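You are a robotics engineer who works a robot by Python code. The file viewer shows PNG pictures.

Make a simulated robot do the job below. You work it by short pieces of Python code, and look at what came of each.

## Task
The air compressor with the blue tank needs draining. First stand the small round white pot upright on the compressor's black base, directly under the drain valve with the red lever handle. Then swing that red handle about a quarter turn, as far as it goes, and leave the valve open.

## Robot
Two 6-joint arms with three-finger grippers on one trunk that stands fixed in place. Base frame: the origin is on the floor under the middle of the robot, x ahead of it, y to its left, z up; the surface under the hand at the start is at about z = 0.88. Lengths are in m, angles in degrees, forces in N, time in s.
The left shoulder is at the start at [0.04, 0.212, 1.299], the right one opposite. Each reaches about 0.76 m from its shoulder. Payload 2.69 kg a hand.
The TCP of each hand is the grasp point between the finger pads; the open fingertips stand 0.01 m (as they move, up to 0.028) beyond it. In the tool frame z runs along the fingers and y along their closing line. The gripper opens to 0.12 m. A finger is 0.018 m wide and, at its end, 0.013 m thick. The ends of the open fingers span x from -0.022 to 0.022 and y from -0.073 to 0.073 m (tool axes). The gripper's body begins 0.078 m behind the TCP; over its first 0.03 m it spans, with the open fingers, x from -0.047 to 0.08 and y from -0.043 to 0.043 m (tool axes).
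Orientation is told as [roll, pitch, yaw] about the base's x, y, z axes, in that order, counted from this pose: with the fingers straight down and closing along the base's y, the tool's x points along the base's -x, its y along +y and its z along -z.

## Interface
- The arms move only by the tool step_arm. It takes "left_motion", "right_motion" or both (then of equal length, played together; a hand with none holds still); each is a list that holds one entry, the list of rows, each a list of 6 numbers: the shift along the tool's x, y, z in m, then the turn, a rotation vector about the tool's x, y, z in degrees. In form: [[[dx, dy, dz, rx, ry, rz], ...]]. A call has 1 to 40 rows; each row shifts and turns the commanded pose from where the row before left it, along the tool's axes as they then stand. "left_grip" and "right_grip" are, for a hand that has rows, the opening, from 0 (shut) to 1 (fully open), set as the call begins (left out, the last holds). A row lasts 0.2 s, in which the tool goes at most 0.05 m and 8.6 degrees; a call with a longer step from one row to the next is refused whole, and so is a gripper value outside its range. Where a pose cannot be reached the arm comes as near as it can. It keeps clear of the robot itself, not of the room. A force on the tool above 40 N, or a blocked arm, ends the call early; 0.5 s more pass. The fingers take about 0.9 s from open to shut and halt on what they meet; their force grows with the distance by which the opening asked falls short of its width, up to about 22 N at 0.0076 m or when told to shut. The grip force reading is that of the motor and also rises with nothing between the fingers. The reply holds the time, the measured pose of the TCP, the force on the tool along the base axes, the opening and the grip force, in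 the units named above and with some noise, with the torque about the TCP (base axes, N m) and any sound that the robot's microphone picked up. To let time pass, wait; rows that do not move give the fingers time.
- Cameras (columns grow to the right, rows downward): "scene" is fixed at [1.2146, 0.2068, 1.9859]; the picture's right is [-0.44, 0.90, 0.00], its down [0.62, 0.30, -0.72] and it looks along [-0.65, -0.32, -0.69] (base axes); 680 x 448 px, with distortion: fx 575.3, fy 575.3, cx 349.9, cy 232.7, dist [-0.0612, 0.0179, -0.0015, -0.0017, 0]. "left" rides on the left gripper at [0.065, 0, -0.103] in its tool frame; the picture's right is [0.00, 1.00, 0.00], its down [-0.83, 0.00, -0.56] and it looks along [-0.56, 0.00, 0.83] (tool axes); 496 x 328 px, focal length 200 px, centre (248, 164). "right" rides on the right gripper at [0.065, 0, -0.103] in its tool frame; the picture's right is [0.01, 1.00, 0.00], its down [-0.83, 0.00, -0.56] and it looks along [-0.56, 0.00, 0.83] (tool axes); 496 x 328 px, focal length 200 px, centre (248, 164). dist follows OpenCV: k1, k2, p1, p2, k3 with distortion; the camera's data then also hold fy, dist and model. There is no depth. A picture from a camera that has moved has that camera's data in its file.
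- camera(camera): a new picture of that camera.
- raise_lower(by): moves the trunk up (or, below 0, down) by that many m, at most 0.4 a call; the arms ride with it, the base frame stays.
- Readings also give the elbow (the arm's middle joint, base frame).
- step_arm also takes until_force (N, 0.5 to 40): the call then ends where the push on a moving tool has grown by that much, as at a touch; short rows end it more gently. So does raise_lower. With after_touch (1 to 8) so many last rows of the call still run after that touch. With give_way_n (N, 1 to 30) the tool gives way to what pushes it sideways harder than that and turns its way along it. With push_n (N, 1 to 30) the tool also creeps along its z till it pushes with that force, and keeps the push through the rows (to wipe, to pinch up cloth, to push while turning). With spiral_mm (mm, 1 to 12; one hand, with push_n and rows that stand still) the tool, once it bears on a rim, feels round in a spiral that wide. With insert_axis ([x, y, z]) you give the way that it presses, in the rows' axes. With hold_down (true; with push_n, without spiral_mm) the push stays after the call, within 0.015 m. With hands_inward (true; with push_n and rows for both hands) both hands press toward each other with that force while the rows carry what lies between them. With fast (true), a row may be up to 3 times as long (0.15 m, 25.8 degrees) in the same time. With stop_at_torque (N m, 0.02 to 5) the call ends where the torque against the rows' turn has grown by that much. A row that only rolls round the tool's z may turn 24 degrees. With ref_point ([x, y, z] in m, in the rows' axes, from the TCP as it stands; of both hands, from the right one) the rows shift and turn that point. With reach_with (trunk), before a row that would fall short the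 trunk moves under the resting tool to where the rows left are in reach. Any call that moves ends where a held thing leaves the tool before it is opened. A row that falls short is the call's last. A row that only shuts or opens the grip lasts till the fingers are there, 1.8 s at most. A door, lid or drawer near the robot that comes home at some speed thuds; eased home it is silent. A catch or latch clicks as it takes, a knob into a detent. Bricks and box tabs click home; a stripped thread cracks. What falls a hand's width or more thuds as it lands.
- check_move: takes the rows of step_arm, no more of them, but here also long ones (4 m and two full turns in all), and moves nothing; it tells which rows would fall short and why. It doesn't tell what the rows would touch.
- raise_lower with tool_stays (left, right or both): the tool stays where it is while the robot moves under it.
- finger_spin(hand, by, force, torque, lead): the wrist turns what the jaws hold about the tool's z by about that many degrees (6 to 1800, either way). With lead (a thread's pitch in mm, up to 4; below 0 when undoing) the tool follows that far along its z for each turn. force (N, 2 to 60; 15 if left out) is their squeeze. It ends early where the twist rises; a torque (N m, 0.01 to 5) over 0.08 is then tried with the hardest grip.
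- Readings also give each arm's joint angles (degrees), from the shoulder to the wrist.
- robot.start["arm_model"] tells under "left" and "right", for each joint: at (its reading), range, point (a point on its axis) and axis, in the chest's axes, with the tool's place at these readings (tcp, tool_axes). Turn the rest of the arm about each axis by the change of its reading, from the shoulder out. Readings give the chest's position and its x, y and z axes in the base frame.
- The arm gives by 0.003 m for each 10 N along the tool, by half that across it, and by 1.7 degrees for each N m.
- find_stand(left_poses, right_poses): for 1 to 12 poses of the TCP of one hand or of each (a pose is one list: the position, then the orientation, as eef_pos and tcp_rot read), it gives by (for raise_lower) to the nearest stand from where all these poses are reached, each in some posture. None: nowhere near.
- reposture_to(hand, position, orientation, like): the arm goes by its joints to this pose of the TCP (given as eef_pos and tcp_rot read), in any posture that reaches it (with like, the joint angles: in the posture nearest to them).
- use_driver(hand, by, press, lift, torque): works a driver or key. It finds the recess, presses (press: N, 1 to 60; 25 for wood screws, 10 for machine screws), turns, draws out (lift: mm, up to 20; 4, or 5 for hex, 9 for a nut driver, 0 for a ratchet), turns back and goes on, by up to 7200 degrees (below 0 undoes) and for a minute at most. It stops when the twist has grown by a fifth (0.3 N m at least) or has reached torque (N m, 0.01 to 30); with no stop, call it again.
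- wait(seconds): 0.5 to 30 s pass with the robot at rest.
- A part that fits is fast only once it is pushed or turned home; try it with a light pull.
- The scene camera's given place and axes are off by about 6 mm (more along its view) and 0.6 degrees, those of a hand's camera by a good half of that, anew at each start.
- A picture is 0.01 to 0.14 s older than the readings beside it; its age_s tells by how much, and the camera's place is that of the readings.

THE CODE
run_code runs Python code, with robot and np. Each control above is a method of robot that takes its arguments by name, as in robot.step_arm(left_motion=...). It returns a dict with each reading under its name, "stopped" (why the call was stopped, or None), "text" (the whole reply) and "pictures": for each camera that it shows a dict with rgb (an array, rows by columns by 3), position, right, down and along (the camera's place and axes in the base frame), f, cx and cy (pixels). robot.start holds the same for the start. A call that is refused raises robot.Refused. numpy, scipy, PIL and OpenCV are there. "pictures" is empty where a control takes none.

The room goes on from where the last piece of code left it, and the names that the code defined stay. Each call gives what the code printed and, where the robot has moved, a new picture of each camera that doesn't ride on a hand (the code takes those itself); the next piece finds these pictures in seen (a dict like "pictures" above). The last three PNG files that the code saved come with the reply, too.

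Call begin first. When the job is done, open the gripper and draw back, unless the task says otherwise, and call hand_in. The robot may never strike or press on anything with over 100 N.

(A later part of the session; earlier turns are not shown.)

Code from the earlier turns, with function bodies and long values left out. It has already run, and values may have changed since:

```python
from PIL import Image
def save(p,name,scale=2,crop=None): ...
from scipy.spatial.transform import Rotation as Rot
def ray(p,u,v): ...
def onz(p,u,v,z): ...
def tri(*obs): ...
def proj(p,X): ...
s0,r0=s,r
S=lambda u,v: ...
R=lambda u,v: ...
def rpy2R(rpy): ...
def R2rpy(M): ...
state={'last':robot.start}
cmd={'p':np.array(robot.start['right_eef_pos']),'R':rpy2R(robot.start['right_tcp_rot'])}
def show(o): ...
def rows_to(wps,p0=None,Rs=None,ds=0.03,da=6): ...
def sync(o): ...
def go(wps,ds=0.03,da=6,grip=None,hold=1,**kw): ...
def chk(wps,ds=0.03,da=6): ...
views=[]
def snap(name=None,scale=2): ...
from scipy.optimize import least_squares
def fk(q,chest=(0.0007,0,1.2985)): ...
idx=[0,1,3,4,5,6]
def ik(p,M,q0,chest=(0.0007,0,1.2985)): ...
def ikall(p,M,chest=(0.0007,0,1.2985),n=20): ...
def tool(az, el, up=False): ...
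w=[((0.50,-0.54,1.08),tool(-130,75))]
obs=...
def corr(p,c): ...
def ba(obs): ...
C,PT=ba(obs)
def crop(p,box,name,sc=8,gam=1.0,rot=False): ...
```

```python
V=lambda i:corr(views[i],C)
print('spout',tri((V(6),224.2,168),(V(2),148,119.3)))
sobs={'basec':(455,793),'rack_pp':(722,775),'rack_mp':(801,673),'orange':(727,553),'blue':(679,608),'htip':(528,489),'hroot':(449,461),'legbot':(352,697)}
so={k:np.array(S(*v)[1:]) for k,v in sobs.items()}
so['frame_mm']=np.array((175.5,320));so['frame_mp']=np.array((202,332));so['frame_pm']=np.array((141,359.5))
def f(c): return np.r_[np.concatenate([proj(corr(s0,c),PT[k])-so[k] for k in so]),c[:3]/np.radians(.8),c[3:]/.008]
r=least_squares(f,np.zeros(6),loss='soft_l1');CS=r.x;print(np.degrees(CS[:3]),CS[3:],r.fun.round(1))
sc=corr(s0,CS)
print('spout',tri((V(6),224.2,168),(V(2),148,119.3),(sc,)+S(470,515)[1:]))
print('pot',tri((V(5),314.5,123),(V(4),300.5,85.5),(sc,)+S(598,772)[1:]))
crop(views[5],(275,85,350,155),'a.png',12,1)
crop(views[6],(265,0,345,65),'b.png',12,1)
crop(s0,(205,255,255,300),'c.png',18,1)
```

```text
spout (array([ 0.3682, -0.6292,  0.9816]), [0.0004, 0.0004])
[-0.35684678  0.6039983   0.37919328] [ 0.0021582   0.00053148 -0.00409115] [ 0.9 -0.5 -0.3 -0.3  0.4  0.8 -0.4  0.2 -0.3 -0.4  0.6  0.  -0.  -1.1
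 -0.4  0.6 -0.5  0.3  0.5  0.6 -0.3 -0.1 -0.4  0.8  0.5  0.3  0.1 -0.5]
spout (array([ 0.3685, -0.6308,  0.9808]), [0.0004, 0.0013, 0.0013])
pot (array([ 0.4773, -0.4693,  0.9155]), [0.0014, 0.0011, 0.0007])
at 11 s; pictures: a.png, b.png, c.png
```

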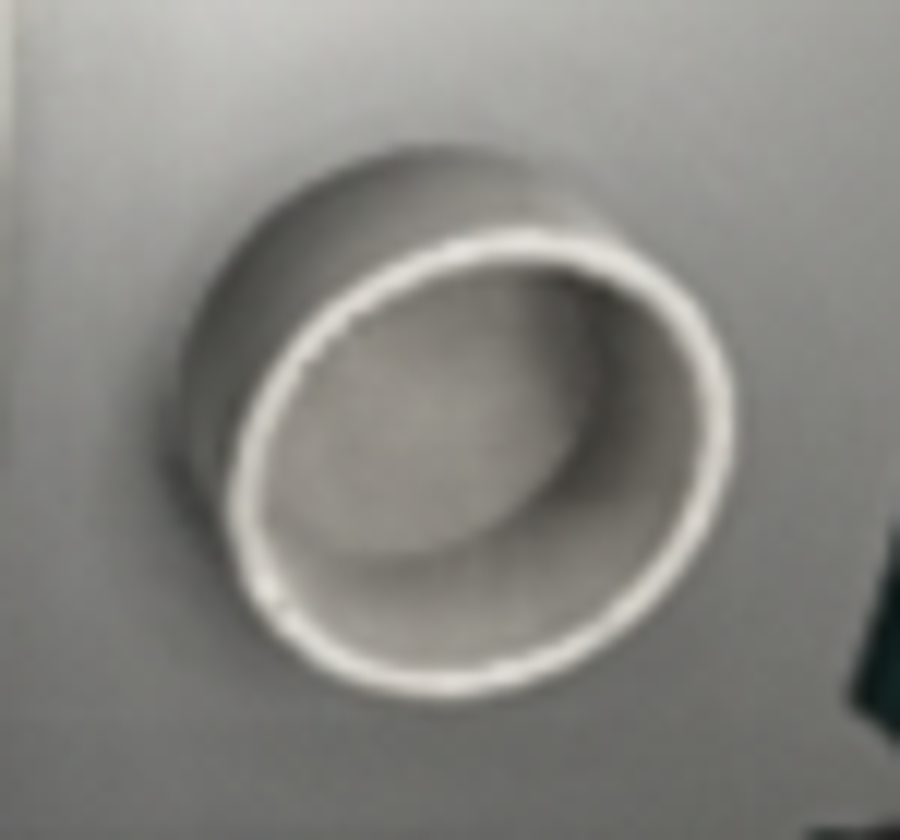

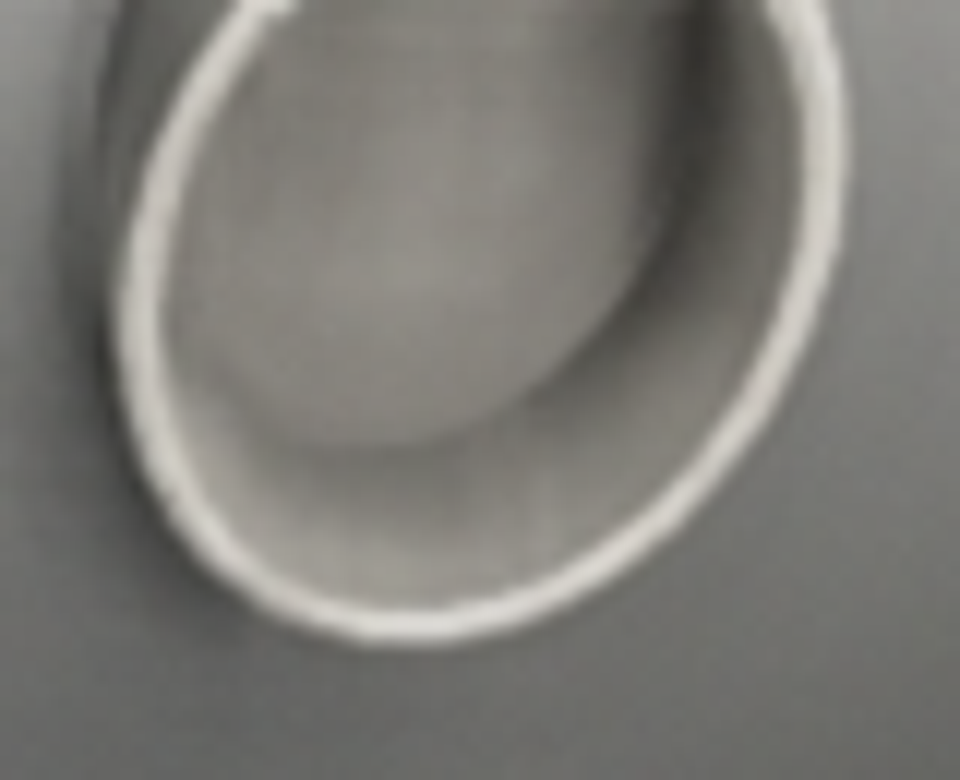

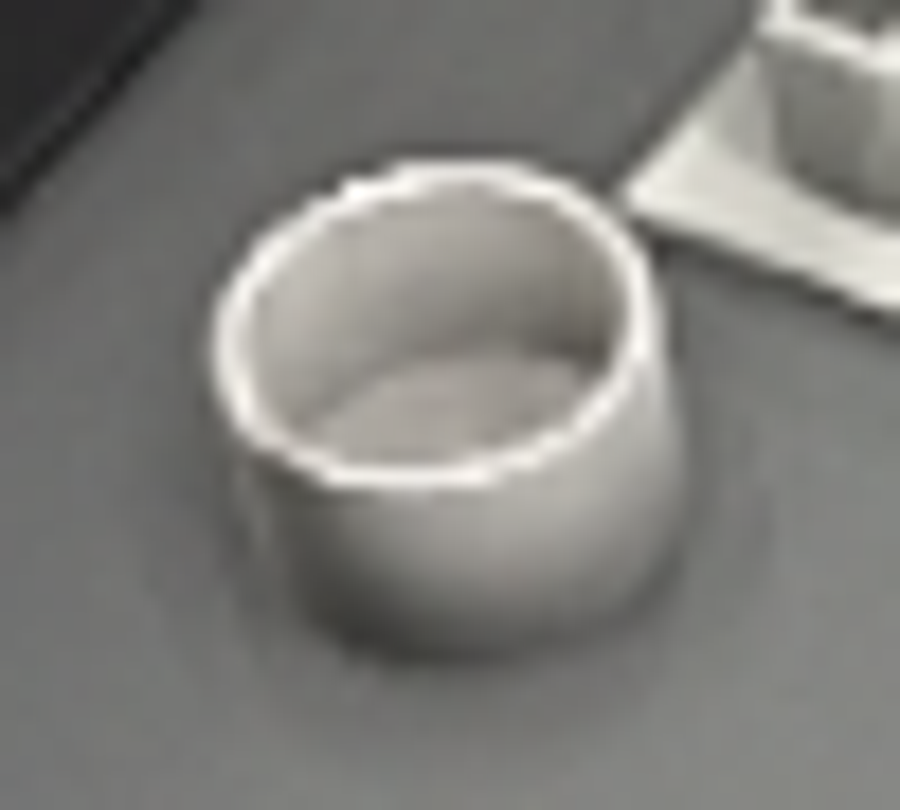

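```python
rim=[(V(5),[(275+u/12-.5,85+v/12-.5) for u,v in [(520,242),(718,420),(445,685),(243,510),(340,320),(640,278),(640,600),(290,620)]]),
(V(6),[(265+u/12-.5,v/12-.5) for u,v in [(138,320),(410,627),(826,160),(680,505),(215,535),(210,80)]]),
(sc,[(205+u/18-.5,255+v/18-.5) for u,v in [(232,350),(470,175),(643,310),(400,478),(575,415),(300,228)]])]
def fitrim(rim,x0):
    def f(x): return np.array([np.linalg.norm(onz(p,u,v,x[2])[:2]-x[:2])-x[3] for p,L in rim for u,v in L])*1000
    r=least_squares(f,x0);print(r.x.round(4),r.fun.round(1));return r.x
pot=fitrim(rim,[.478,-.47,.915,.03])
print('bottom', [np.linalg.norm(onz(V(5),275+u/12-.5,85+v/12-.5,0.88)[:2]-pot[:2]).round(4) for u,v in [(440,148),(300,190),(200,320)]])
for n,(u,v) in dict(boxfront=(389,258),boxfrontbot=(383,256)).items(): pass
print('box top corner',tri((V(4),377/2,275/2),(V(5),352/2,368/2),(V(6),287/2,241/2),(V(2),352/2,91/2)))
print('leg l',onz(V(6),371/2,288/2,.885),onz(V(6),353/2,287/2,.885),'leg r',onz(V(6),561/2,277/2,.885))
print('base far corner',onz(V(6),235/2,195/2,.883))
for az in (-60,-75,-90,-105,-120):
  for el in (25,40,55):
    for up in (True,False):
        sol=ikall((0.368,-0.63,0.905),tool(az,el,up),n=8)
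        print(az,el,up,[q[idx].round().astype(int).tolist() for q in sol])
```

```text
[ 0.4777 -0.4698  0.9169  0.0285] [ 0.9  0.5 -0.2  0.1 -0.1  0.6  0.3 -0.7  1.   0.1 -0.7 -0.   0.2  0.6
  0.3 -0.8 -0.7  0.1 -1.5  0. ]
bottom [np.float64(0.0302), np.float64(0.0302), np.float64(0.0292)]
box top corner (array([ 0.2573, -0.5698,  0.9314]), [0.0013, 0.0012, 0.0008, 0.001])
leg l [ 0.27438612 -0.6754616   0.885     ] [ 0.25686304 -0.67232952  0.885     ] leg r [ 0.4653479  -0.67674858  0.885     ]
base far corner [ 0.20347956 -0.56004123  0.883     ]
-60 25 True [[-6, 41, 78, 154, 50, 88]]
-60 25 False [[-5, 41, 78, 154, 50, -92], [-6, 41, 78, -26, -50, 88]]
-60 40 True []
-60 40 False [[-4, 49, 81, 2, -55, 72]]
-60 55 True [[4, 53, 74, -155, 62, 56]]
-60 55 False [[4, 53, 74, -155, 62, -124], [4, 53, 74, 25, -62, 56]]
-75 25 True [[6, 35, 71, 148, 63, 88]]
-75 25 False [[6, 35, 71, 148, 63, -92], [6, 35, 71, -32, -63, 88]]
-75 40 True []
-75 40 False [[7, 42, 75, -7, -68, 77]]
-75 55 True []
-75 55 False [[12, 48, 70, 15, -72, 66]]
-90 25 True [[19, 29, 57, 141, 71, 93]]
-90 25 False [[19, 29, 57, 141, 71, -87], [19, 29, 57, -39, -71, 93]]
-90 40 True [[19, 36, 63, 164, 76, 83]]
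-90 40 False [[19, 36, 63, 164, 76, -97], [19, 36, 63, -16, -76, 82]]
-90 55 True [[22, 42, 61, 5, -79, -106]]
-90 55 False [[22, 42, 61, 5, -79, 74]]
-105 25 True [[42, 25, 20, 130, 71, 108], [50, 25, 4, 124, 65, 116]]
-105 25 False [[42, 25, 19, 130, 70, -72], [50, 25, 4, -56, -65, 115], [42, 25, 20, -50, -71, 108]]
-105 40 True [[34, 32, 43, 155, 79, 91], [34, 32, 43, -25, -79, -89]]
-105 40 False [[34, 32, 43, 155, 79, -89], [34, 32, 43, -25, -79, 91]]
-105 55 True [[34, 38, 46, -4, -81, -97]]
-105 55 False [[34, 38, 45, -4, -81, 83]]
-120 25 True []
-120 25 False []
-120 40 True []
-120 40 False []
-120 55 True []
-120 55 False []
at 11 s; pictures: none, as the robot has not moved
```

```python
np.set_printoptions(suppress=True,precision=4,linewidth=160)
EL=37
for dz in (0,-0.05,-0.1,-0.15):
    ch=np.array((0.0007,0,1.2985+dz))
    print('dz',dz)
    for nm,p,M in [('pick100',(0.479,-0.462,0.913),tool(-100,EL)),('pick90',(0.479,-0.462,0.913),tool(-90,EL)),('prepick',(0.495,-0.39,0.98),tool(-100,EL)),('lift',(0.479,-0.462,1.06),tool(-100,EL)),('preplace',(0.29,-0.52,1.06),tool(-55,EL)),('place',(0.364,-0.624,0.918),tool(-55,EL))]:
        q,e=ik(np.array(p),M,[10,30,0,60,-15,-70,80],ch); print('  ',nm,q[idx].round(),round(e,3),'elb',fk(q,ch)[2][3].round(3),'wr',fk(q,ch)[2][5].round(3))
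qn=np.array(state['last']['right_joint angles']); print(fk(qn)[0])
```

```text
dz 0
   pick100 [ 56.   8.  12. -50. -77. 108.] 0.015 elb [ 0.297 -0.254  1.16 ] wr [ 0.506 -0.289  1.047]
   pick90 [ 39.   9.  46. -46. -82.  90.] 0.0 elb [ 0.245 -0.257  1.091] wr [ 0.479 -0.286  1.046]
   prepick [ 51.   1.  40. -52. -98.  95.] 0.0 elb [ 0.286 -0.215  1.137] wr [ 0.526 -0.217  1.113]
   lift [  50.   10.   61.  -49. -106.   76.] 0.0 elb [ 0.278 -0.264  1.133] wr [ 0.51  -0.289  1.193]
   preplace [-35.  90. 137.  13. -98. 119.] 0.16 elb [ 0.063 -0.505  1.283] wr [ 0.212 -0.349  1.177]
   place [-11.  53.  86.   1. -52.  76.] 0.0 elb [ 0.035 -0.446  1.12 ] wr [ 0.263 -0.48   1.051]
dz -0.05
   pick100 [ 48.   9.  42. -47. -93.  92.] 0.0 elb [ 0.273 -0.258  1.074] wr [ 0.51  -0.289  1.046]
   pick90 [ 38.  10.  60. -45. -91.  80.] 0.0 elb [ 0.24  -0.262  1.038] wr [ 0.479 -0.286  1.046]
   prepick [  51.    1.   52.  -54. -105.   85.] 0.0 elb [ 0.286 -0.215  1.087] wr [ 0.526 -0.217  1.113]
   lift [  54.   11.   65.  -51. -111.   68.] 0.0 elb [ 0.289 -0.266  1.1  ] wr [ 0.51  -0.289  1.193]
   preplace [ -21.   90.  140.   24. -107.  111.] 0.234 elb [ 0.066 -0.505  1.239] wr [ 0.229 -0.34   1.175]
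   place [-16.  64.  96.   8. -58.  83.] 0.0 elb [ 0.032 -0.476  1.118] wr [ 0.263 -0.48   1.051]
dz -0.1
   pick100 [  47.   10.   54.  -47. -101.   83.] 0.0 elb [ 0.272 -0.261  1.023] wr [ 0.51  -0.289  1.046]
   pick90 [ 39.  11.  69. -45. -98.  72.] 0.0 elb [ 0.245 -0.266  0.994] wr [ 0.479 -0.286  1.046]
   prepick [  54.    1.   58.  -57. -111.   77.] 0.0 elb [ 0.294 -0.215  1.049] wr [ 0.526 -0.217  1.113]
   lift [  59.   11.   67.  -54. -114.   62.] 0.0 elb [ 0.302 -0.266  1.074] wr [ 0.51  -0.289  1.193]
   preplace [  -5.   90.  141.   36. -114.  102.] 0.269 elb [ 0.068 -0.505  1.197] wr [ 0.241 -0.338  1.182]
   place [-30.  87. 103.  17. -58. 104.] 0.0 elb [ 0.056 -0.505  1.17 ] wr [ 0.263 -0.48   1.051]
dz -0.15
   pick100 [  50.   10.   62.  -49. -106.   75.] 0.0 elb [ 0.279 -0.264  0.983] wr [ 0.51  -0.289  1.046]
   pick90 [  43.   11.   75.  -46. -104.   65.] 0.0 elb [ 0.256 -0.269  0.957] wr [ 0.479 -0.286  1.046]
   prepick [  58.    1.   61.  -60. -115.   70.] 0.0 elb [ 0.304 -0.215  1.018] wr [ 0.526 -0.217  1.113]
   lift [  65.   10.   67.  -58. -115.   56.] 0.037 elb [ 0.313 -0.264  1.05 ] wr [ 0.509 -0.285  1.187]
   preplace [   9.   95.  138.   50. -115.   97.] 0.26 elb [ 0.064 -0.504  1.178] wr [ 0.243 -0.345  1.194]
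   place [-23.  90. 106.  26. -69.  98.] 0.11 elb [ 0.066 -0.505  1.138] wr [ 0.285 -0.467  1.047]
[ 0.4197 -0.4795  1.0818]
at 11 s; pictures: none, as the robot has not moved
```

```python
bk=lambda az:-np.array([np.cos(np.radians(az)),np.sin(np.radians(az)),0])
for dz in (0.0,0.04,0.07):
    ch=np.array((0.0007,0,1.2985+dz))
    print('dz',dz)
    L=[('lift',(0.479,-0.462,1.06),tool(-90,EL)),('mid',(0.39,-0.50,1.06),tool(-72,EL))]
    for az in (-55,-60):
        L+=[('pre%d'%az,np.array((0.368,-0.63,1.06))+bk(az)*.105,tool(az,EL)),('pre2',np.array((0.368,-0.63,0.98))+bk(az)*.105,tool(az,EL)),('place',(0.364,-0.624,0.918),tool(az,EL))]
    for nm,p,M in L:
        q,e=ik(np.array(p),M,[10,30,0,60,-15,-70,80],ch); print('  ',nm,q[idx].round(),round(e,3),'elb',fk(q,ch)[2][3].round(3),'wr',fk(q,ch)[2][5].round(3))
# posture change simulation
for pa,Ma,pb,Mb in [((0.42,-0.36,1.22),tool(-90,90),(0.46,-0.40,1.15),tool(-90,60)),((0.36,-0.36,1.22),tool(-90,90),(0.40,-0.38,1.18),tool(-90,70)),((0.30,-0.45,1.22),tool(-90,90),(0.32,-0.45,1.2),tool(-90,80))]:
    qa,ea=ik(np.array(pa),Ma,qn); qb,eb=ik(np.array(pb),Mb,[30,20,0,70,-15,-90,80])
    print(qa.round(),ea,qb.round(),eb)
    for t in np.linspace(0,1,9):
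        p,M,pts=fk(qa+(qb-qa)*t);print('   ',p.round(3),M[:,2].round(2),pts[3].round(2),pts[5].round(2))
```

```text
dz 0.0
   lift [  43.   11.   75.  -46. -104.   66.] 0.0 elb [ 0.255 -0.269  1.106] wr [ 0.479 -0.286  1.193]
   mid [  16.   34.  115.  -17. -110.   60.] 0.0 elb [ 0.132 -0.375  1.071] wr [ 0.336 -0.333  1.193]
   pre-55 [-32.  90. 130.  16. -92. 115.] 0.171 elb [ 0.064 -0.505  1.284] wr [ 0.234 -0.373  1.177]
   pre2 [-39.  78. 121.   2. -74. 111.] 0.0 elb [ 0.023 -0.498  1.232] wr [ 0.207 -0.4    1.113]
   place [-11.  53.  86.   1. -52.  76.] 0.0 elb [ 0.035 -0.446  1.12 ] wr [ 0.263 -0.48   1.051]
   pre-60 [-29.  90. 129.  19. -91. 116.] 0.078 elb [ 0.065 -0.505  1.285] wr [ 0.241 -0.375  1.186]
   pre2 [-25.  63. 120.   1. -82.  95.] 0.0 elb [ 0.009 -0.473  1.165] wr [ 0.228 -0.387  1.113]
   place [ -7.  50.  86.  -2. -58.  77.] 0.0 elb [ 0.045 -0.437  1.108] wr [ 0.276 -0.472  1.051]
dz 0.04
   lift [ 40.  11.  70. -45. -99.  71.] 0.0 elb [ 0.246 -0.266  1.135] wr [ 0.479 -0.286  1.193]
   mid [  11.   31.  111.  -19. -103.   63.] 0.0 elb [ 0.117 -0.363  1.098] wr [ 0.336 -0.333  1.193]
   pre-55 [-41.  90. 126.   9. -82. 121.] 0.086 elb [ 0.061 -0.505  1.321] wr [ 0.219 -0.386  1.183]
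   pre2 [-30.  59. 114.  -5. -70.  95.] 0.0 elb [-0.011 -0.463  1.193] wr [ 0.207 -0.4    1.113]
   place [ -7.  46.  77.  -5. -46.  74.] 0.0 elb [ 0.044 -0.422  1.132] wr [ 0.263 -0.48   1.051]
   pre-60 [-36.  87. 126.  13. -82. 118.] 0.0 elb [ 0.054 -0.505  1.31 ] wr [ 0.228 -0.387  1.193]
   pre2 [-22.  51. 113.  -7. -77.  88.] 0.0 elb [-0.002 -0.441  1.158] wr [ 0.227 -0.387  1.113]
   place [ -4.  44.  76.  -8. -51.  76.] 0.0 elb [ 0.055 -0.414  1.125] wr [ 0.276 -0.472  1.051]
dz 0.07
   lift [ 39.  10.  66. -45. -95.  76.] 0.0 elb [ 0.242 -0.264  1.16 ] wr [ 0.479 -0.286  1.193]
   mid [  9.  29. 107. -21. -97.  66.] 0.0 elb [ 0.108 -0.353  1.119] wr [ 0.336 -0.333  1.193]
   pre-55 [-47.  90. 123.   5. -74. 125.] 0.007 elb [ 0.06  -0.505  1.349] wr [ 0.208 -0.399  1.192]
   pre2 [-26.  50. 109. -10. -65.  89.] 0.0 elb [-0.018 -0.438  1.189] wr [ 0.207 -0.4    1.113]
   place [ -3.  41.  69. -10. -40.  74.] 0.0 elb [ 0.056 -0.405  1.147] wr [ 0.263 -0.48   1.051]
   pre-60 [-26.  66. 122.   3. -83.  98.] 0.0 elb [ 0.014 -0.481  1.251] wr [ 0.228 -0.387  1.193]
   pre2 [-20.  45. 108. -11. -71.  85.] 0.0 elb [-0.005 -0.419  1.164] wr [ 0.227 -0.387  1.113]
   place [ -1.  39.  68. -13. -44.  76.] 0.0 elb [ 0.066 -0.398  1.142] wr [ 0.276 -0.472  1.051]
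[-24. 147.   0.  90. 154. -60.  87.] 0.1574237882351902 [  46.    4.    0.   96.  -53. -115.   50.] 0.386764730276162
    [ 0.416 -0.364  1.218] [ 0.1   0.1  -0.99] [ 0.17 -0.37  1.51] [ 0.39 -0.39  1.44]
    [ 0.378 -0.463  1.203] [ 0.12 -0.02 -0.99] [ 0.12 -0.44  1.47] [ 0.35 -0.46  1.42]
    [ 0.354 -0.538  1.166] [ 0.16 -0.15 -0.98] [ 0.08 -0.49  1.4 ] [ 0.32 -0.51  1.38]
    [ 0.351 -0.587  1.12 ] [ 0.2  -0.29 -0.94] [ 0.07 -0.5   1.32] [ 0.31 -0.52  1.33]
    [ 0.371 -0.604  1.08 ] [ 0.24 -0.42 -0.87] [ 0.08 -0.5   1.23] [ 0.32 -0.51  1.27]
    [ 0.405 -0.591  1.058] [ 0.26 -0.55 -0.8 ] [ 0.12 -0.46  1.16] [ 0.35 -0.47  1.23]
    [ 0.442 -0.549  1.062] [ 0.25 -0.65 -0.72] [ 0.17 -0.4   1.11] [ 0.39 -0.41  1.22]
    [ 0.467 -0.483  1.093] [ 0.2  -0.73 -0.66] [ 0.23 -0.32  1.1 ] [ 0.42 -0.32  1.24]
    [ 0.468 -0.4    1.144] [ 0.13 -0.76 -0.63] [ 0.27 -0.23  1.11] [ 0.44 -0.23  1.28]
[-16. 147.   0. 102. 144. -64.  97.] 2.0362505935860094e-10 [  39.   -5.    0.  118.  -70. -115.   34.] 0.637956940321799
    [ 0.36 -0.36  1.22] [-0.  0. -1.] [ 0.14 -0.37  1.53] [ 0.36 -0.36  1.44]
    [ 0.343 -0.445  1.195] [ 0.07 -0.12 -0.99] [ 0.1  -0.44  1.47] [ 0.33 -0.42  1.41]
    [ 0.349 -0.506  1.159] [ 0.18 -0.24 -0.95] [ 0.07 -0.49  1.39] [ 0.31 -0.45  1.37]
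    [ 0.374 -0.541  1.127] [ 0.32 -0.38 -0.87] [ 0.07 -0.51  1.3 ] [ 0.3  -0.46  1.32]
    [ 0.41  -0.548  1.111] [ 0.44 -0.51 -0.74] [ 0.09 -0.49  1.21] [ 0.31 -0.44  1.27]
    [ 0.44  -0.532  1.113] [ 0.49 -0.63 -0.6 ] [ 0.12 -0.44  1.13] [ 0.33 -0.39  1.25]
    [ 0.451 -0.496  1.13 ] [ 0.44 -0.74 -0.5 ] [ 0.17 -0.37  1.09] [ 0.35 -0.33  1.24]
    [ 0.439 -0.442  1.152] [ 0.32 -0.81 -0.49] [ 0.22 -0.28  1.07] [ 0.37 -0.26  1.26]
    [ 0.403 -0.37   1.174] [ 0.17 -0.81 -0.57] [ 0.25 -0.18  1.09] [ 0.37 -0.19  1.3 ]
[  3. 118.   0. 102. 118. -87. 101.] 1.8942739453190046e-14 [  32.    4.    0.  132.  -76. -115.   22.] 1.0093576697336264
    [ 0.3  -0.45  1.22] [-0.  0. -1.] [ 0.06 -0.47  1.44] [ 0.3  -0.45  1.44]
    [ 0.315 -0.499  1.174] [ 0.08 -0.18 -0.98] [ 0.06 -0.5   1.37] [ 0.3  -0.46  1.39]
    [ 0.345 -0.527  1.143] [ 0.21 -0.34 -0.91] [ 0.07 -0.51  1.3 ] [ 0.3  -0.45  1.34]
    [ 0.382 -0.537  1.13 ] [ 0.35 -0.49 -0.8 ] [ 0.09 -0.5   1.23] [ 0.3  -0.43  1.31]
    [ 0.413 -0.532  1.137] [ 0.45 -0.62 -0.64] [ 0.11 -0.47  1.17] [ 0.31 -0.4   1.28]
    [ 0.425 -0.517  1.158] [ 0.48 -0.74 -0.48] [ 0.14 -0.43  1.12] [ 0.32 -0.35  1.26]
    [ 0.413 -0.494  1.18 ] [ 0.41 -0.84 -0.36] [ 0.17 -0.37  1.09] [ 0.32 -0.31  1.26]
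    [ 0.379 -0.464  1.195] [ 0.26 -0.91 -0.34] [ 0.2  -0.3   1.07] [ 0.32 -0.26  1.27]
    [ 0.327 -0.423  1.195] [ 0.06 -0.91 -0.41] [ 0.22 -0.23  1.07] [ 0.31 -0.22  1.29]
at 11 s; pictures: none, as the robot has not moved
```

```python
ch=np.array((0.0007,0,1.2985+0.07))
qa,ea=ik(np.array((0.30,-0.44,1.27)),tool(-90,90),[3,118,0,102,118,-87,101],ch);print(qa.round(),ea)
for pb,Mb in [((0.36,-0.43,1.13),tool(-90,90)),((0.40,-0.43,1.15),tool(-60,80)),((0.38,-0.45,1.16),tool(-70,75))]:
    qb,eb=ik(np.array(pb),Mb,[20,50,0,100,45,-100,60],ch)
    print(qb.round(),eb)
    for t in np.linspace(0,1,9):
        p,M,pts=fk(qa+(qb-qa)*t,ch);print('   ',p.round(3),M[:,2].round(2),pts[3].round(2),pts[5].round(2))
```

```text
[  3. 116.   0. 106. 116. -86. 105.] 3.062265358289086e-14
[  24.   59.    0.  103.   65. -115.  104.] 0.09104909809130764
    [ 0.3  -0.44  1.27] [-0.  0. -1.] [ 0.06 -0.48  1.5 ] [ 0.3  -0.44  1.49]
    [ 0.3   -0.453  1.253] [ 0.01  0.   -1.  ] [ 0.06 -0.49  1.46] [ 0.3  -0.45  1.47]
    [ 0.302 -0.462  1.235] [ 0.03  0.   -1.  ] [ 0.06 -0.5   1.43] [ 0.3  -0.46  1.46]
    [ 0.307 -0.467  1.215] [ 0.04  0.01 -1.  ] [ 0.06 -0.5   1.4 ] [ 0.3  -0.47  1.44]
    [ 0.314 -0.468  1.196] [ 0.05  0.01 -1.  ] [ 0.07 -0.5   1.36] [ 0.3  -0.47  1.42]
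    [ 0.323 -0.466  1.177] [ 0.06  0.01 -1.  ] [ 0.08 -0.5   1.33] [ 0.31 -0.47  1.4 ]
    [ 0.333 -0.458  1.159] [ 0.07  0.02 -1.  ] [ 0.09 -0.49  1.3 ] [ 0.32 -0.46  1.38]
    [ 0.345 -0.447  1.143] [ 0.08  0.02 -1.  ] [ 0.11 -0.48  1.27] [ 0.33 -0.45  1.36]
    [ 0.358 -0.431  1.129] [ 0.08  0.03 -1.  ] [ 0.13 -0.46  1.24] [ 0.34 -0.44  1.35]
[  28.   53.    0.  106.   53. -115.   71.] 0.17037202369325316
    [ 0.3  -0.44  1.27] [-0.  0. -1.] [ 0.06 -0.48  1.5 ] [ 0.3  -0.44  1.49]
    [ 0.302 -0.456  1.253] [ 0.03 -0.01 -1.  ] [ 0.06 -0.49  1.46] [ 0.3  -0.45  1.47]
    [ 0.308 -0.467  1.234] [ 0.06 -0.03 -1.  ] [ 0.06 -0.5   1.42] [ 0.29 -0.46  1.45]
    [ 0.318 -0.473  1.215] [ 0.09 -0.04 -0.99] [ 0.07 -0.5   1.39] [ 0.3  -0.46  1.43]
    [ 0.33  -0.475  1.197] [ 0.13 -0.05 -0.99] [ 0.07 -0.5   1.35] [ 0.3  -0.46  1.42]
    [ 0.345 -0.472  1.181] [ 0.16 -0.06 -0.99] [ 0.09 -0.5   1.31] [ 0.31 -0.46  1.4 ]
    [ 0.361 -0.464  1.167] [ 0.19 -0.07 -0.98] [ 0.11 -0.49  1.28] [ 0.32 -0.45  1.38]
    [ 0.379 -0.45   1.155] [ 0.21 -0.08 -0.97] [ 0.13 -0.47  1.25] [ 0.33 -0.43  1.37]
    [ 0.397 -0.433  1.147] [ 0.24 -0.08 -0.97] [ 0.15 -0.45  1.23] [ 0.35 -0.41  1.36]
[  25.   59.    0.  111.   54. -115.   82.] 0.15365205015054442
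    [ 0.3  -0.44  1.27] [-0.  0. -1.] [ 0.06 -0.48  1.5 ] [ 0.3  -0.44  1.49]
    [ 0.3   -0.455  1.253] [ 0.02 -0.02 -1.  ] [ 0.06 -0.49  1.46] [ 0.3  -0.45  1.47]
    [ 0.304 -0.466  1.235] [ 0.04 -0.05 -1.  ] [ 0.06 -0.5   1.43] [ 0.29 -0.46  1.46]
    [ 0.311 -0.474  1.218] [ 0.07 -0.07 -0.99] [ 0.06 -0.5   1.4 ] [ 0.3  -0.46  1.44]
    [ 0.321 -0.477  1.202] [ 0.1  -0.1  -0.99] [ 0.07 -0.5   1.36] [ 0.3  -0.46  1.42]
    [ 0.333 -0.477  1.187] [ 0.13 -0.12 -0.98] [ 0.08 -0.5   1.33] [ 0.3  -0.45  1.4 ]
    [ 0.347 -0.473  1.175] [ 0.16 -0.15 -0.98] [ 0.09 -0.49  1.3 ] [ 0.31 -0.44  1.39]
    [ 0.362 -0.464  1.165] [ 0.19 -0.17 -0.97] [ 0.11 -0.48  1.27] [ 0.32 -0.43  1.38]
    [ 0.377 -0.452  1.158] [ 0.22 -0.18 -0.96] [ 0.13 -0.46  1.24] [ 0.33 -0.41  1.37]
at 11 s; pictures: none, as the robot has not moved
```

```python
w=[((0.36,-0.45,1.16),tool(-90,85)),((0.30,-0.44,1.21),tool(-90,90))]
chk(w); o=go(w)
o=robot.raise_lower(by=0.07); show(o); sync(o); print(o['chest position'])
ch=np.array(o['chest position'])
qa=np.array(o['right_joint angles']); qb=np.array([17,60,0,108,40,-105,72.])
for t in np.linspace(0,1,6):
    p,M,pts=fk(qa+(qb-qa)*t,ch);print('   ',p.round(3),M[:,2].round(2),pts[3].round(2),pts[5].round(2))
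print(R2rpy(M))
```

```text
every row is in reach
t 13.4 pos [0.3022, -0.4394, 1.2098] rot [-0.2, -0.1, -89.6] F [0.2, 0.0, -0.1] T [0.06, -0.01, 0.01] w 0.12 gf 0.1 q [1.6, 118.9, 0.0, 104.8, 118.4, -84.6, 102.6] elb [0.0644, -0.4696, 1.4422] stop None
["right joints allow a turn about the tool's z of: [70.0, -270.0]"]
t 14.8 pos [0.3014, -0.4383, 1.2793] rot [-0.3, 0.0, -89.6] F [1.0, -0.7, 0.7] T [0.03, 0.01, 0.0] w 0.12 gf 0.0 q [1.6, 118.6, 0.0, 104.9, 118.2, -84.7, 102.8] elb [0.0639, -0.4688, 1.5056] stop None
[-0.0006, 0.0001, 1.368]
    [ 0.3   -0.439  1.279] [-0. -0. -1.] [ 0.06 -0.47  1.51] [ 0.3  -0.44  1.5 ]
    [ 0.307 -0.474  1.244] [ 0.04 -0.08 -1.  ] [ 0.06 -0.49  1.46] [ 0.3  -0.46  1.46]
    [ 0.321 -0.498  1.21 ] [ 0.1  -0.15 -0.98] [ 0.06 -0.5   1.4 ] [ 0.3  -0.46  1.43]
    [ 0.34  -0.512  1.178] [ 0.16 -0.23 -0.96] [ 0.07 -0.5   1.34] [ 0.3  -0.46  1.39]
    [ 0.361 -0.514  1.151] [ 0.21 -0.3  -0.93] [ 0.09 -0.49  1.29] [ 0.31 -0.45  1.36]
    [ 0.383 -0.506  1.131] [ 0.26 -0.37 -0.89] [ 0.11 -0.47  1.24] [ 0.33 -0.42  1.33]
[  4.3364 -26.2951 -65.0108]
at 15 s; pictures: scene
```

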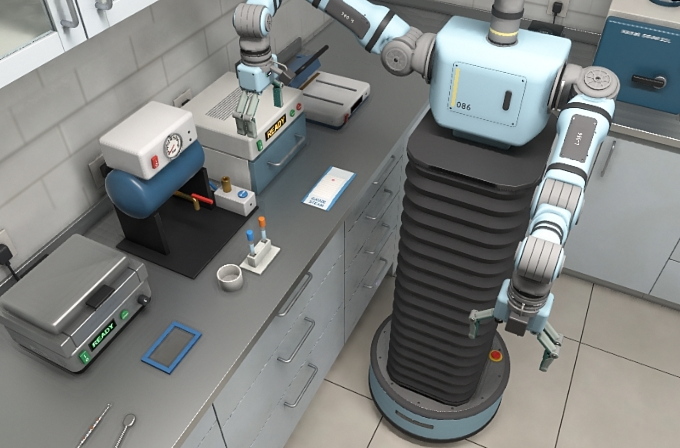

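```python
qb=np.array([17,60,0,108,44,-105,75.]);p,M,_=fk(qb,ch)
o=robot.reposture_to(hand='right',position=[float(x) for x in p],orientation=[float(x) for x in R2rpy(M)],like=[float(x) for x in qb])
show(o);state['last']=o;cmd['p'],cmd['R']=p,M;print(p,R2rpy(M),o['chest position'])
snap('v.png')
chk([((0.44,-0.46,1.09),tool(-85,50)),((0.479,-0.40,1.02),tool(-90,EL))])
```

```text
t 16.8 pos [0.3814, -0.4923, 1.1252] rot [6.0, -22.3, -66.6] F [-0.6, -0.1, 0.2] T [-0.02, 0.01, 0.03] w 0.12 gf 0.1 q [17.4, 60.5, 0.0, 108.2, 44.7, -105.6, 75.1] elb [0.1116, -0.4666, 1.2373] stop None
[ 0.3817 -0.4921  1.125 ] [  6.1662 -22.426  -66.7844] [-0.0006, 0.0004, 1.3636]
view 7 [ 0.3316 -0.4059  1.1957]
right hand would fall short: row 2, 3, 4, 5 (row 2: joint 5 at its end (1 is at the shoulder); short by 0.004 m and 2.0 degrees; another posture of the arm reaches the last pose; with reach_with the robot looks for a place from which the rows are in reach)
at 17 s; pictures: scene, v.png
```

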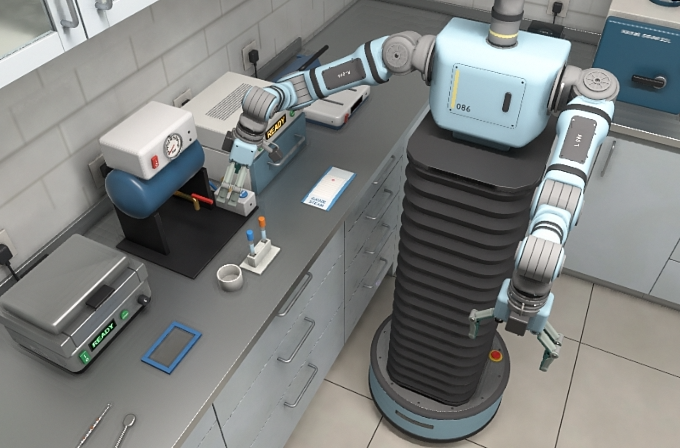

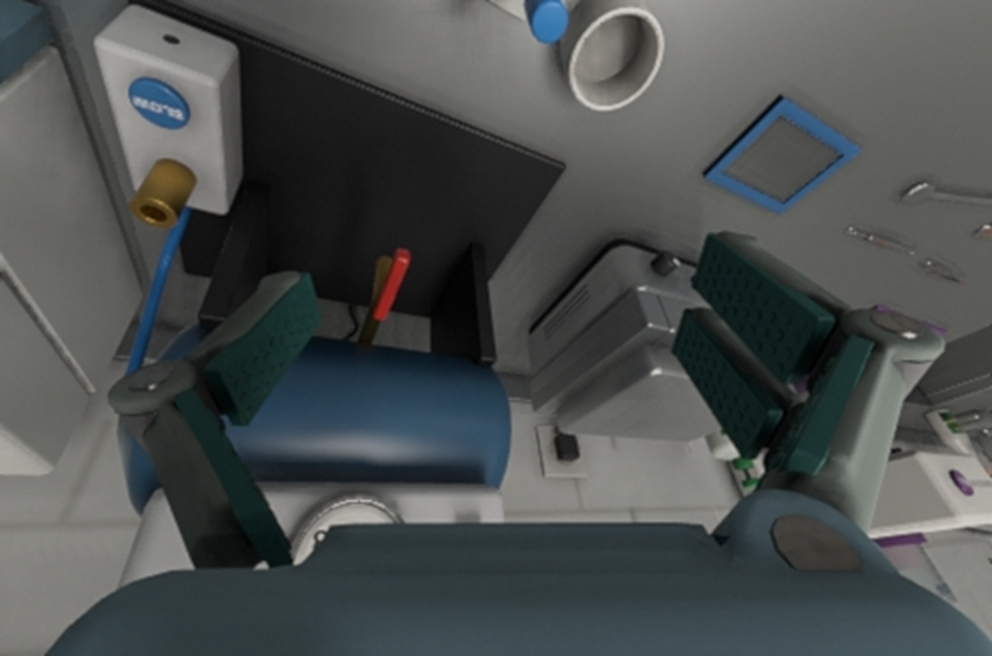

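```python
print('coupler',tri((V(7),155/2-.5,210/2-.5),(V(5),319/2-.5,463/2-.5),(V(2),227/2-.5,48/2-.5)))
print('box corner',tri((V(7),211/2,82/2),(V(5),352/2,368/2),(V(2),352/2,91/2)))
print('check pot',proj(V(7),pot[:3])*2,'htip',proj(V(7),PT['htip'])*2,'spout',proj(V(7),(0.3684,-0.630,0.981))*2)
def seg(a,b,r,n=12): return [(np.array(a)+(np.array(b)-np.array(a))*t,r) for t in np.linspace(0,1,n)]
OB={'orange':seg((.3417,-.4503,.9),(.3417,-.4503,.995),.009),'blue':seg((.397,-.4505,.9),(.397,-.4505,.995),.009),
'rack':seg((.335,-.45,.91),(.405,-.45,.91),.014)+seg((.42,-.481,.882),(.42,-.419,.882),.002)+seg((.318,-.481,.882),(.42,-.481,.882),.002),
'handle':seg((.3685,-.637,1.025),(.3685,-.578,1.025),.007),'spout':seg((.3685,-.63,.985),(.3685,-.63,1.015),.007)+seg((.3685,-.63,1.012),(.3685,-.72,1.012),.007),
'box':seg((.257,-.569,.931),(.257,-.66,.931),.001)+seg((.257,-.569,.931),(.21,-.569,.931),.001)+seg((.257,-.569,.931),(.257,-.569,.885),.001),
'coupler':seg((.234,-.635,.93),(.234,-.635,.97),.012)}
def boxes(w):
    B={'body':((-.047,-.045,-.175),(.047,.045,-.078)),'cam':((0,-.027,-.135),(.083,.027,-.078)),'wrist':((-.05,-.055,-.27),(.05,.055,-.175))}
    tip=0.028-0.018*(w/.12)**2
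    B['f+']=((-.022,w/2,-.025),(.022,w/2+.014,tip));B['f-']=((-.01,-w/2-.014,-.025),(.01,-w/2,tip))
    B['k+']=((-.024,.01,-.078),(.024,max(.04,w/2+.026),-.015));B['k-']=((-.012,-max(.04,w/2+.026),-.078),(.012,-.01,-.015))
    return B
def clear(p,M,w):
    res={}
    for bn,(a,b) in boxes(w).items():
        a,b=np.array(a),np.array(b)
        for on,L in OB.items():
            P=(np.array([l[0] for l in L])-p)@M; r=np.array([l[1] for l in L])
            d=(np.linalg.norm(np.maximum(0,np.maximum(a-P,P-b)),axis=1)-r).min()
            if on not in res or d<res[on][0]: res[on]=(d,bn)
        z=p[2]+np.minimum(M[2]*a,M[2]*b).sum()-0.88
        if 'table' not in res or z<res['table'][0]: res['table']=(z,bn)
    return res
def pathclear(wps,w,p0=None,M0=None):
    p=cmd['p'] if p0 is None else np.array(p0);M=cmd['R'] if M0 is None else M0
    for p1,M1 in wps:
        p1=np.array(p1);best={}
        rv=Rot.from_matrix(M.T@M1).as_rotvec()
        for t in np.linspace(0,1,15):
            for k,v in clear(p+(p1-p)*t,M@Rot.from_rotvec(rv*t).as_matrix(),w).items():
                if k not in best or v[0]<best[k][0]: best[k]=v
        print(p1.round(3),{k:(int(v[0]*1000),v[1]) for k,v in best.items() if v[0]<.04});p,M=p1,M1
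w=[((0.43,-0.51,1.07),tool(-72,50)),((0.479,-0.45,1.03),tool(-90,EL)),((0.479,-0.41,0.96),tool(-90,EL))]
pathclear(w+[((0.478,-0.458,0.915),tool(-90,EL))],.09);chk(w)
print('place')
for az in (-55,-60):
    T=np.array((0.3685,-0.630,0.92))+bk(az)*.012
    pathclear([((0.39,-0.51,1.07),tool(-72,EL)),(T+bk(az)*.09+(0,0,.11),tool(az,EL)),(T+bk(az)*.09+(0,0,.05),tool(az,EL)),(T+bk(az)*.02+(0,0,.008),tool(az,EL)),(T,tool(az,EL))],.06,(0.478,-0.458,1.06),tool(-90,EL))
    pathclear([(T+bk(az)*.06+(0,0,.025),tool(az,EL))],.08,T,tool(az,EL))
```

```text
coupler (array([ 0.2266, -0.6432,  0.9702]), [0.0008, 0.0006, 0.0011])
box corner (array([ 0.2562, -0.5701,  0.9312]), [0.0033, 0.0021, 0.0013])
check pot [613.4749  63.9105] htip [402.4217 253.6004] spout [383.9057 260.1417]
[ 0.43 -0.51  1.07] {}
[ 0.479 -0.45   1.03 ] {'blue': (20, 'f-')}
[ 0.479 -0.41   0.96 ] {'blue': (13, 'f-'), 'rack': (33, 'f-')}
[ 0.478 -0.458  0.915] {'blue': (0, 'k-'), 'rack': (-2, 'k-'), 'table': (6, 'f+')}
every row is in reach
place
[ 0.39 -0.51  1.07] {}
[ 0.31  -0.546  1.03 ] {'orange': (38, 'k+'), 'handle': (21, 'f+')}
[ 0.31  -0.546  0.97 ] {'orange': (16, 'k+'), 'handle': (20, 'f+'), 'box': (28, 'f-')}
[ 0.35  -0.604  0.928] {'orange': (16, 'k+'), 'rack': (30, 'cam'), 'handle': (19, 'body'), 'spout': (35, 'k+'), 'box': (14, 'body'), 'table': (16, 'f+')}
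[ 0.362 -0.62   0.92 ] {'orange': (18, 'wrist'), 'rack': (30, 'cam'), 'handle': (11, 'body'), 'spout': (29, 'k+'), 'box': (10, 'body'), 'table': (8, 'f+')}
[ 0.327 -0.571  0.945] {'orange': (11, 'k+'), 'rack': (30, 'cam'), 'handle': (11, 'body'), 'spout': (29, 'k+'), 'box': (10, 'body'), 'coupler': (35, 'k-'), 'table': (10, 'f+')}
[ 0.39 -0.51  1.07] {}
[ 0.318 -0.542  1.03 ] {'orange': (36, 'k+'), 'handle': (19, 'f+')}
[ 0.318 -0.542  0.97 ] {'orange': (1, 'k+'), 'handle': (18, 'f+'), 'box': (32, 'f-')}
[ 0.352 -0.602  0.928] {'orange': (1, 'k+'), 'rack': (22, 'cam'), 'handle': (17, 'body'), 'spout': (35, 'k+'), 'box': (24, 'body'), 'table': (16, 'f+')}
[ 0.362 -0.62   0.92 ] {'orange': (3, 'wrist'), 'rack': (23, 'cam'), 'handle': (9, 'body'), 'spout': (29, 'k+'), 'box': (20, 'body'), 'table': (8, 'f+')}
[ 0.332 -0.568  0.945] {'orange': (3, 'wrist'), 'blue': (39, 'k+'), 'rack': (21, 'cam'), 'handle': (9, 'body'), 'spout': (29, 'k+'), 'box': (15, 'k-'), 'table': (10, 'f+')}
at 17 s; pictures: scene
```

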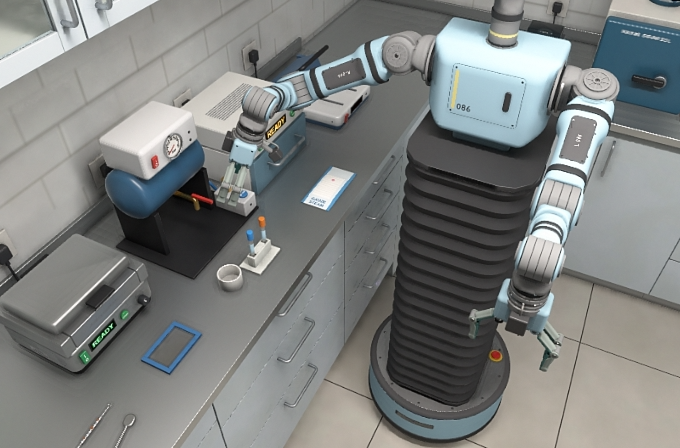

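```python
OB['coupler']=seg((.2266,-.643,.93),(.2266,-.643,.97),.012)
for az in (-105,-110,-115):
    G=np.array((pot[0],pot[1],0.915))+bk(az)*.012
    print('az',az)
    pathclear([(G,tool(az,EL))],.082,G+bk(az)*.03+(0,0,.06),tool(az,EL))
    pathclear([(G+(0,0,.15),tool(az,EL))],.06,G,tool(az,EL))
    for dz in (-0.05,-0.1):
        ch=np.array((0.0007,0,1.2985+dz))
        for p in (G,G+bk(az)*.03+(0,0,.06),G+(0,0,.15)):
            q,e=ik(p,tool(az,EL),[40,10,0,60,-45,-90,80],ch); print('  ',dz,q[idx].round(),round(e,3),'elb',fk(q,ch)[2][3].round(3))
```

```text
az -105
[ 0.481 -0.458  0.915] {'blue': (15, 'k-'), 'rack': (6, 'f-'), 'table': (5, 'f+')}
[ 0.481 -0.458  1.065] {'blue': (23, 'k-'), 'rack': (16, 'f-'), 'table': (3, 'f+')}
   -0.05 [ 56.   8.  25. -48. -91. 101.] 0.0 elb [ 0.296 -0.255  1.109]
   -0.05 [  55.    6.   43.  -50. -103.   90.] 0.0 elb [ 0.294 -0.24   1.102]
   -0.05 [  58.   10.   57.  -52. -112.   74.] 0.0 elb [ 0.3   -0.262  1.12 ]
   -0.1 [  53.    9.   44.  -48. -101.   89.] 0.0 elb [ 0.288 -0.258  1.046]
   -0.1 [  56.    6.   51.  -53. -109.   82.] 0.0 elb [ 0.299 -0.242  1.061]
   -0.1 [  63.   10.   59.  -56. -115.   68.] 0.004 elb [ 0.311 -0.262  1.094]
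az -110
[ 0.482 -0.459  0.915] {'blue': (18, 'f-'), 'rack': (6, 'f-'), 'table': (5, 'f+')}
[ 0.482 -0.459  1.065] {'blue': (28, 'k-'), 'rack': (17, 'f-'), 'table': (3, 'f+')}
   -0.05 [ 63.   9.  12. -47. -87. 109.] 0.048 elb [ 0.311 -0.256  1.14 ]
   -0.05 [ 65.   6.  20. -49. -99. 102.] 0.0 elb [ 0.317 -0.241  1.152]
   -0.05 [  63.   10.   47.  -52. -112.   81.] 0.0 elb [ 0.31  -0.262  1.142]
   -0.1 [ 61.   9.  28. -48. -99.  98.] 0.0 elb [ 0.306 -0.258  1.081]
   -0.1 [  63.    6.   37.  -51. -108.   91.] 0.0 elb [ 0.313 -0.243  1.092]
   -0.1 [  68.   10.   48.  -56. -115.   75.] 0.009 elb [ 0.318 -0.262  1.116]
az -115
[ 0.483 -0.459  0.915] {'blue': (18, 'f-'), 'rack': (5, 'f-'), 'table': (5, 'f+')}
[ 0.483 -0.459  1.065] {'blue': (28, 'f-'), 'rack': (16, 'f-'), 'table': (3, 'f+')}
   -0.05 [ 63.   9.  12. -46. -88. 111.] 0.109 elb [ 0.311 -0.258  1.143]
   -0.05 [ 70.   6.  12. -48. -96. 108.] 0.067 elb [ 0.323 -0.244  1.174]
   -0.05 [  70.   10.   32.  -51. -110.   90.] 0.0 elb [ 0.321 -0.262  1.174]
   -0.1 [ 68.   9.  12. -47. -94. 107.] 0.043 elb [ 0.319 -0.259  1.117]
   -0.1 [  75.    6.   12.  -49. -102.  104.] 0.023 elb [ 0.329 -0.245  1.149]
   -0.1 [  74.   10.   35.  -54. -114.   83.] 0.0 elb [ 0.325 -0.263  1.145]
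at 17 s; pictures: none, as the robot has not moved
```

```python
w=[((0.43,-0.51,1.08),tool(-72,50)),((0.49,-0.46,1.06),tool(-92,EL))]
chk(w);o=go(w,grip=0.082/0.12)
o=robot.raise_lower(by=-0.10,tool_stays='right');show(o);print(o['chest position']);state['last']=o
w=[((0.495,-0.42,1.0),tool(-105,EL))]
pathclear(w,.082);chk(w)
```

```text
every row is in reach
t 19.1 pos [0.4901, -0.4597, 1.0604] rot [0.2, -53.1, -92.3] F [-0.1, -1.3, 0.1] T [-0.02, 0.0, 0.0] w 0.082 gf 0.0 q [43.3, 9.3, 0.0, 57.5, -46.3, -94.4, 79.4] elb [0.2578, -0.2579, 1.174] stop None
["right joints allow a turn about the tool's z of: [90.0, -250.0]"]
t 21.3 pos [0.4901, -0.4595, 1.0597] rot [0.1, -53.0, -92.2] F [-1.1, -0.2, -0.3] T [-0.01, 0.0, -0.01] w 0.082 gf 0.1 q [49.0, 10.4, 0.0, 70.4, -48.3, -105.9, 64.7] elb [0.2752, -0.2636, 1.0968] stop None
[0.0006, -0.0012, 1.267]
[ 0.495 -0.42   1.   ] {'blue': (33, 'f-')}
every row is in reach
at 21 s; pictures: scene
```

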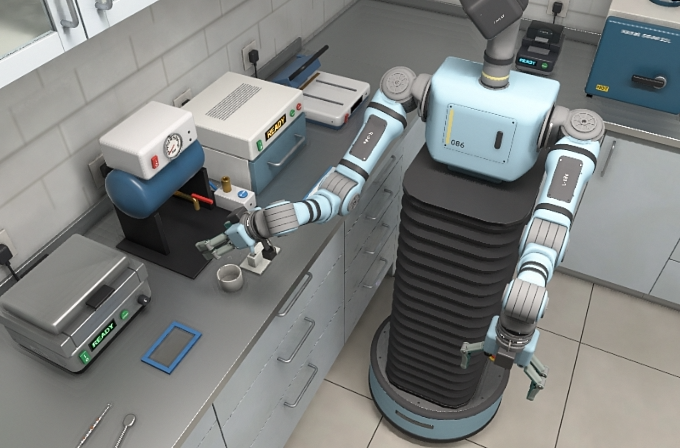

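```python
AZ=-105;Mg=tool(AZ,EL)
G=np.array((pot[0],pot[1],0.916))+bk(AZ)*.012
w=[((0.495,-0.42,1.0),Mg),(G+bk(AZ)*.045+(0,0,.04),Mg)]
pathclear(w,.082);chk(w)
o=go(w,ds=.015,da=3,hold=2)
p=snap('v.png');print(o['chest position'])
def scene(name='s.png',box=(150,150,330,320),sc=5,gam=.8):
    s=robot.camera(camera='scene')['pictures']['scene'];crop(s,box,name,sc,gam);return corr(s,CS)
s=scene()
print(proj(V(-1),pot[:3])*2,proj(V(-1),cmd['p'])*2)
```

```text
[ 0.495 -0.42   1.   ] {'blue': (33, 'f-')}
[ 0.492 -0.415  0.956] {'blue': (36, 'f-')}
every row is in reach
t 23.5 pos [0.4933, -0.4143, 0.9547] rot [-0.5, -53.0, -104.6] F [-0.1, -0.5, -0.2] T [-0.02, 0.0, 0.02] w 0.082 gf 0.1 q [58.8, 3.5, 0.0, 25.2, -50.0, -95.9, 101.7] elb [0.3049, -0.2292, 1.1415] stop None
["right joints allow a turn about the tool's z of: [70.0, -280.0]"]
view 8 [ 0.5247 -0.2959  0.9654]
[0.0006, -0.0009, 1.2671]
[498.463  242.6371] [500.7219 319.1615]
at 24 s; pictures: scene, v.png, s.png
```

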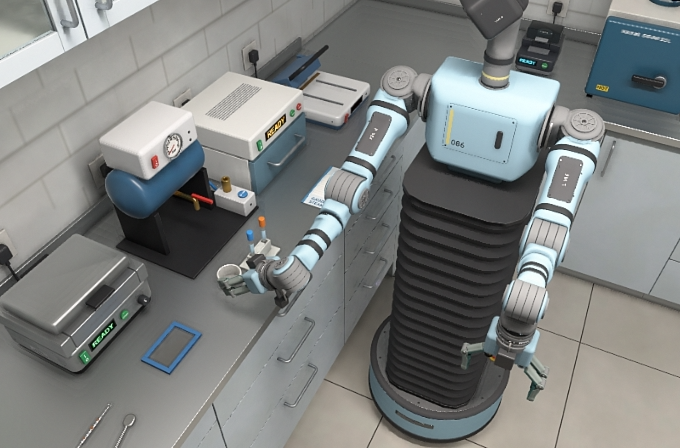

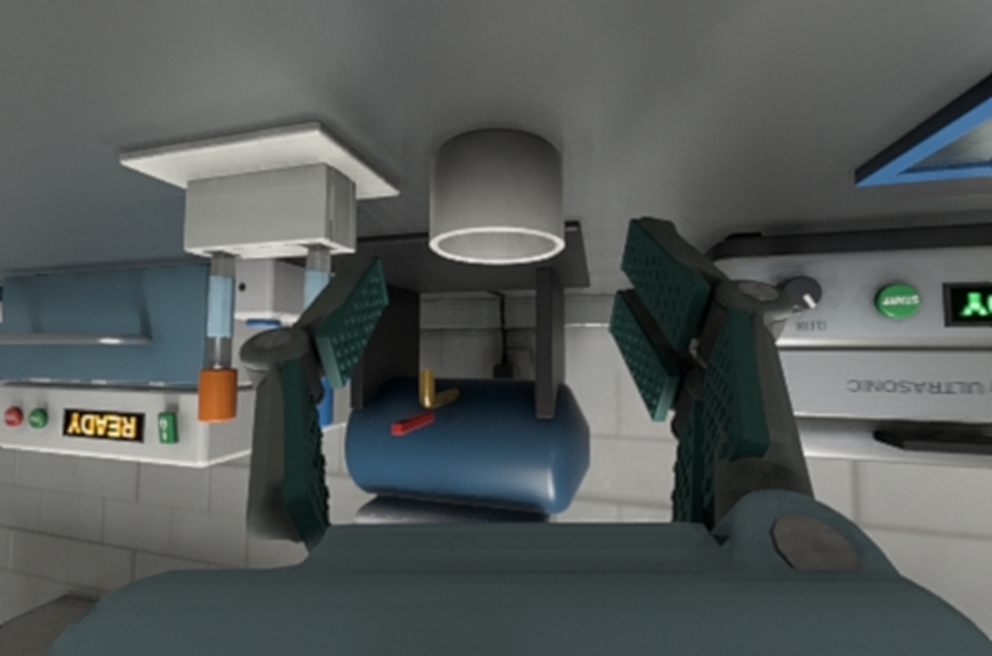

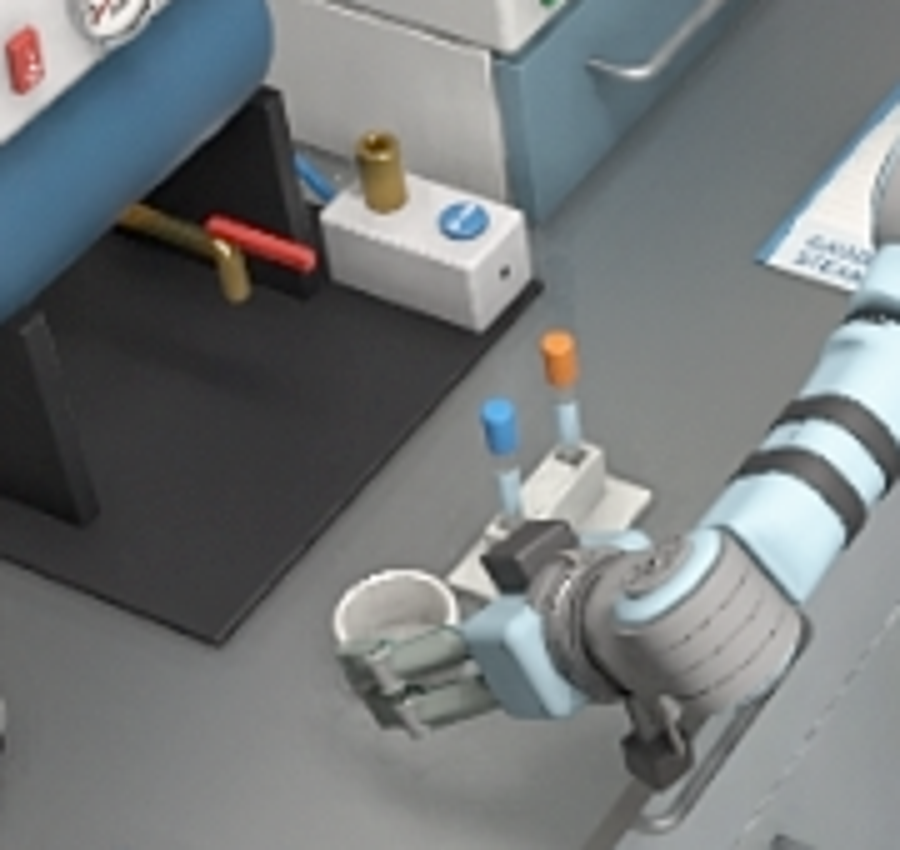

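```python
crop(views[8],(180,170,250,230),'a.png',12,.7)
v=V(8)
print('spout',tri((V(6),224.2,168),(V(2),148,119.3),(sc,)+S(470,515)[1:],(v,426/2-.5,372/2-.5),(V(7),384/2-.5,260/2-.5)))
rim2=rim+[(v,[(u/2-.5,vv/2-.5) for u,vv in [(497,229),(497,262),(432,243),(563,243)]])]
pot2=fitrim(rim2,pot)
o_,d_=ray(v,497/2-.5,128/2-.5); t=(np.linalg.norm(pot2[:2]-o_[:2])-.03)/np.linalg.norm(d_[:2]); print('pot bottom front',o_+t*d_)
from PIL import ImageDraw
import itertools
def overlay(s,p,M,w,box,name,sc_=8,B=None):
    im=Image.fromarray(s['rgb']).crop(box).resize(((box[2]-box[0])*sc_,(box[3]-box[1])*sc_),Image.BICUBIC);d=ImageDraw.Draw(im)
    for bn,(a,b) in (B or boxes(w)).items():
        cs=list(itertools.product(*zip(a,b)))
        for c1,c2 in itertools.combinations(cs,2):
            if sum(x!=y for x,y in zip(c1,c2))==1:
                d.line([tuple((proj(s,p+M@np.array(c))+.5-box[:2])*sc_) for c in (c1,c2)],fill=(255,0,0) if bn=='body' else (255,255,0))
    im.save(name)
overlay(s,views[8]['tp'],views[8]['tR'],.082,(205,235,325,320),'b.png')
overlay(sc,np.array(robot.start['right_eef_pos']),rpy2R(robot.start['right_tcp_rot']),.12,(205,30,320,160),'c.png')
```

```text
spout (array([ 0.3684, -0.6287,  0.9833]), [0.0008, 0.0012, 0.0028, 0.0025, 0.0017])
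[ 0.4775 -0.4687  0.9191  0.0286] [ 0.5 -0.4 -0.3  0.5 -0.  -0.2 -0.4 -0.4  1.   0.1 -1.3 -0.3  0.3  0.3  1.  -2.5 -1.4  1.7 -0.9 -0.7  0.1  1.3  1.5  0.6]
pot bottom front [ 0.4846 -0.4396  0.8801]
at 24 s; pictures: a.png, b.png, c.png
```

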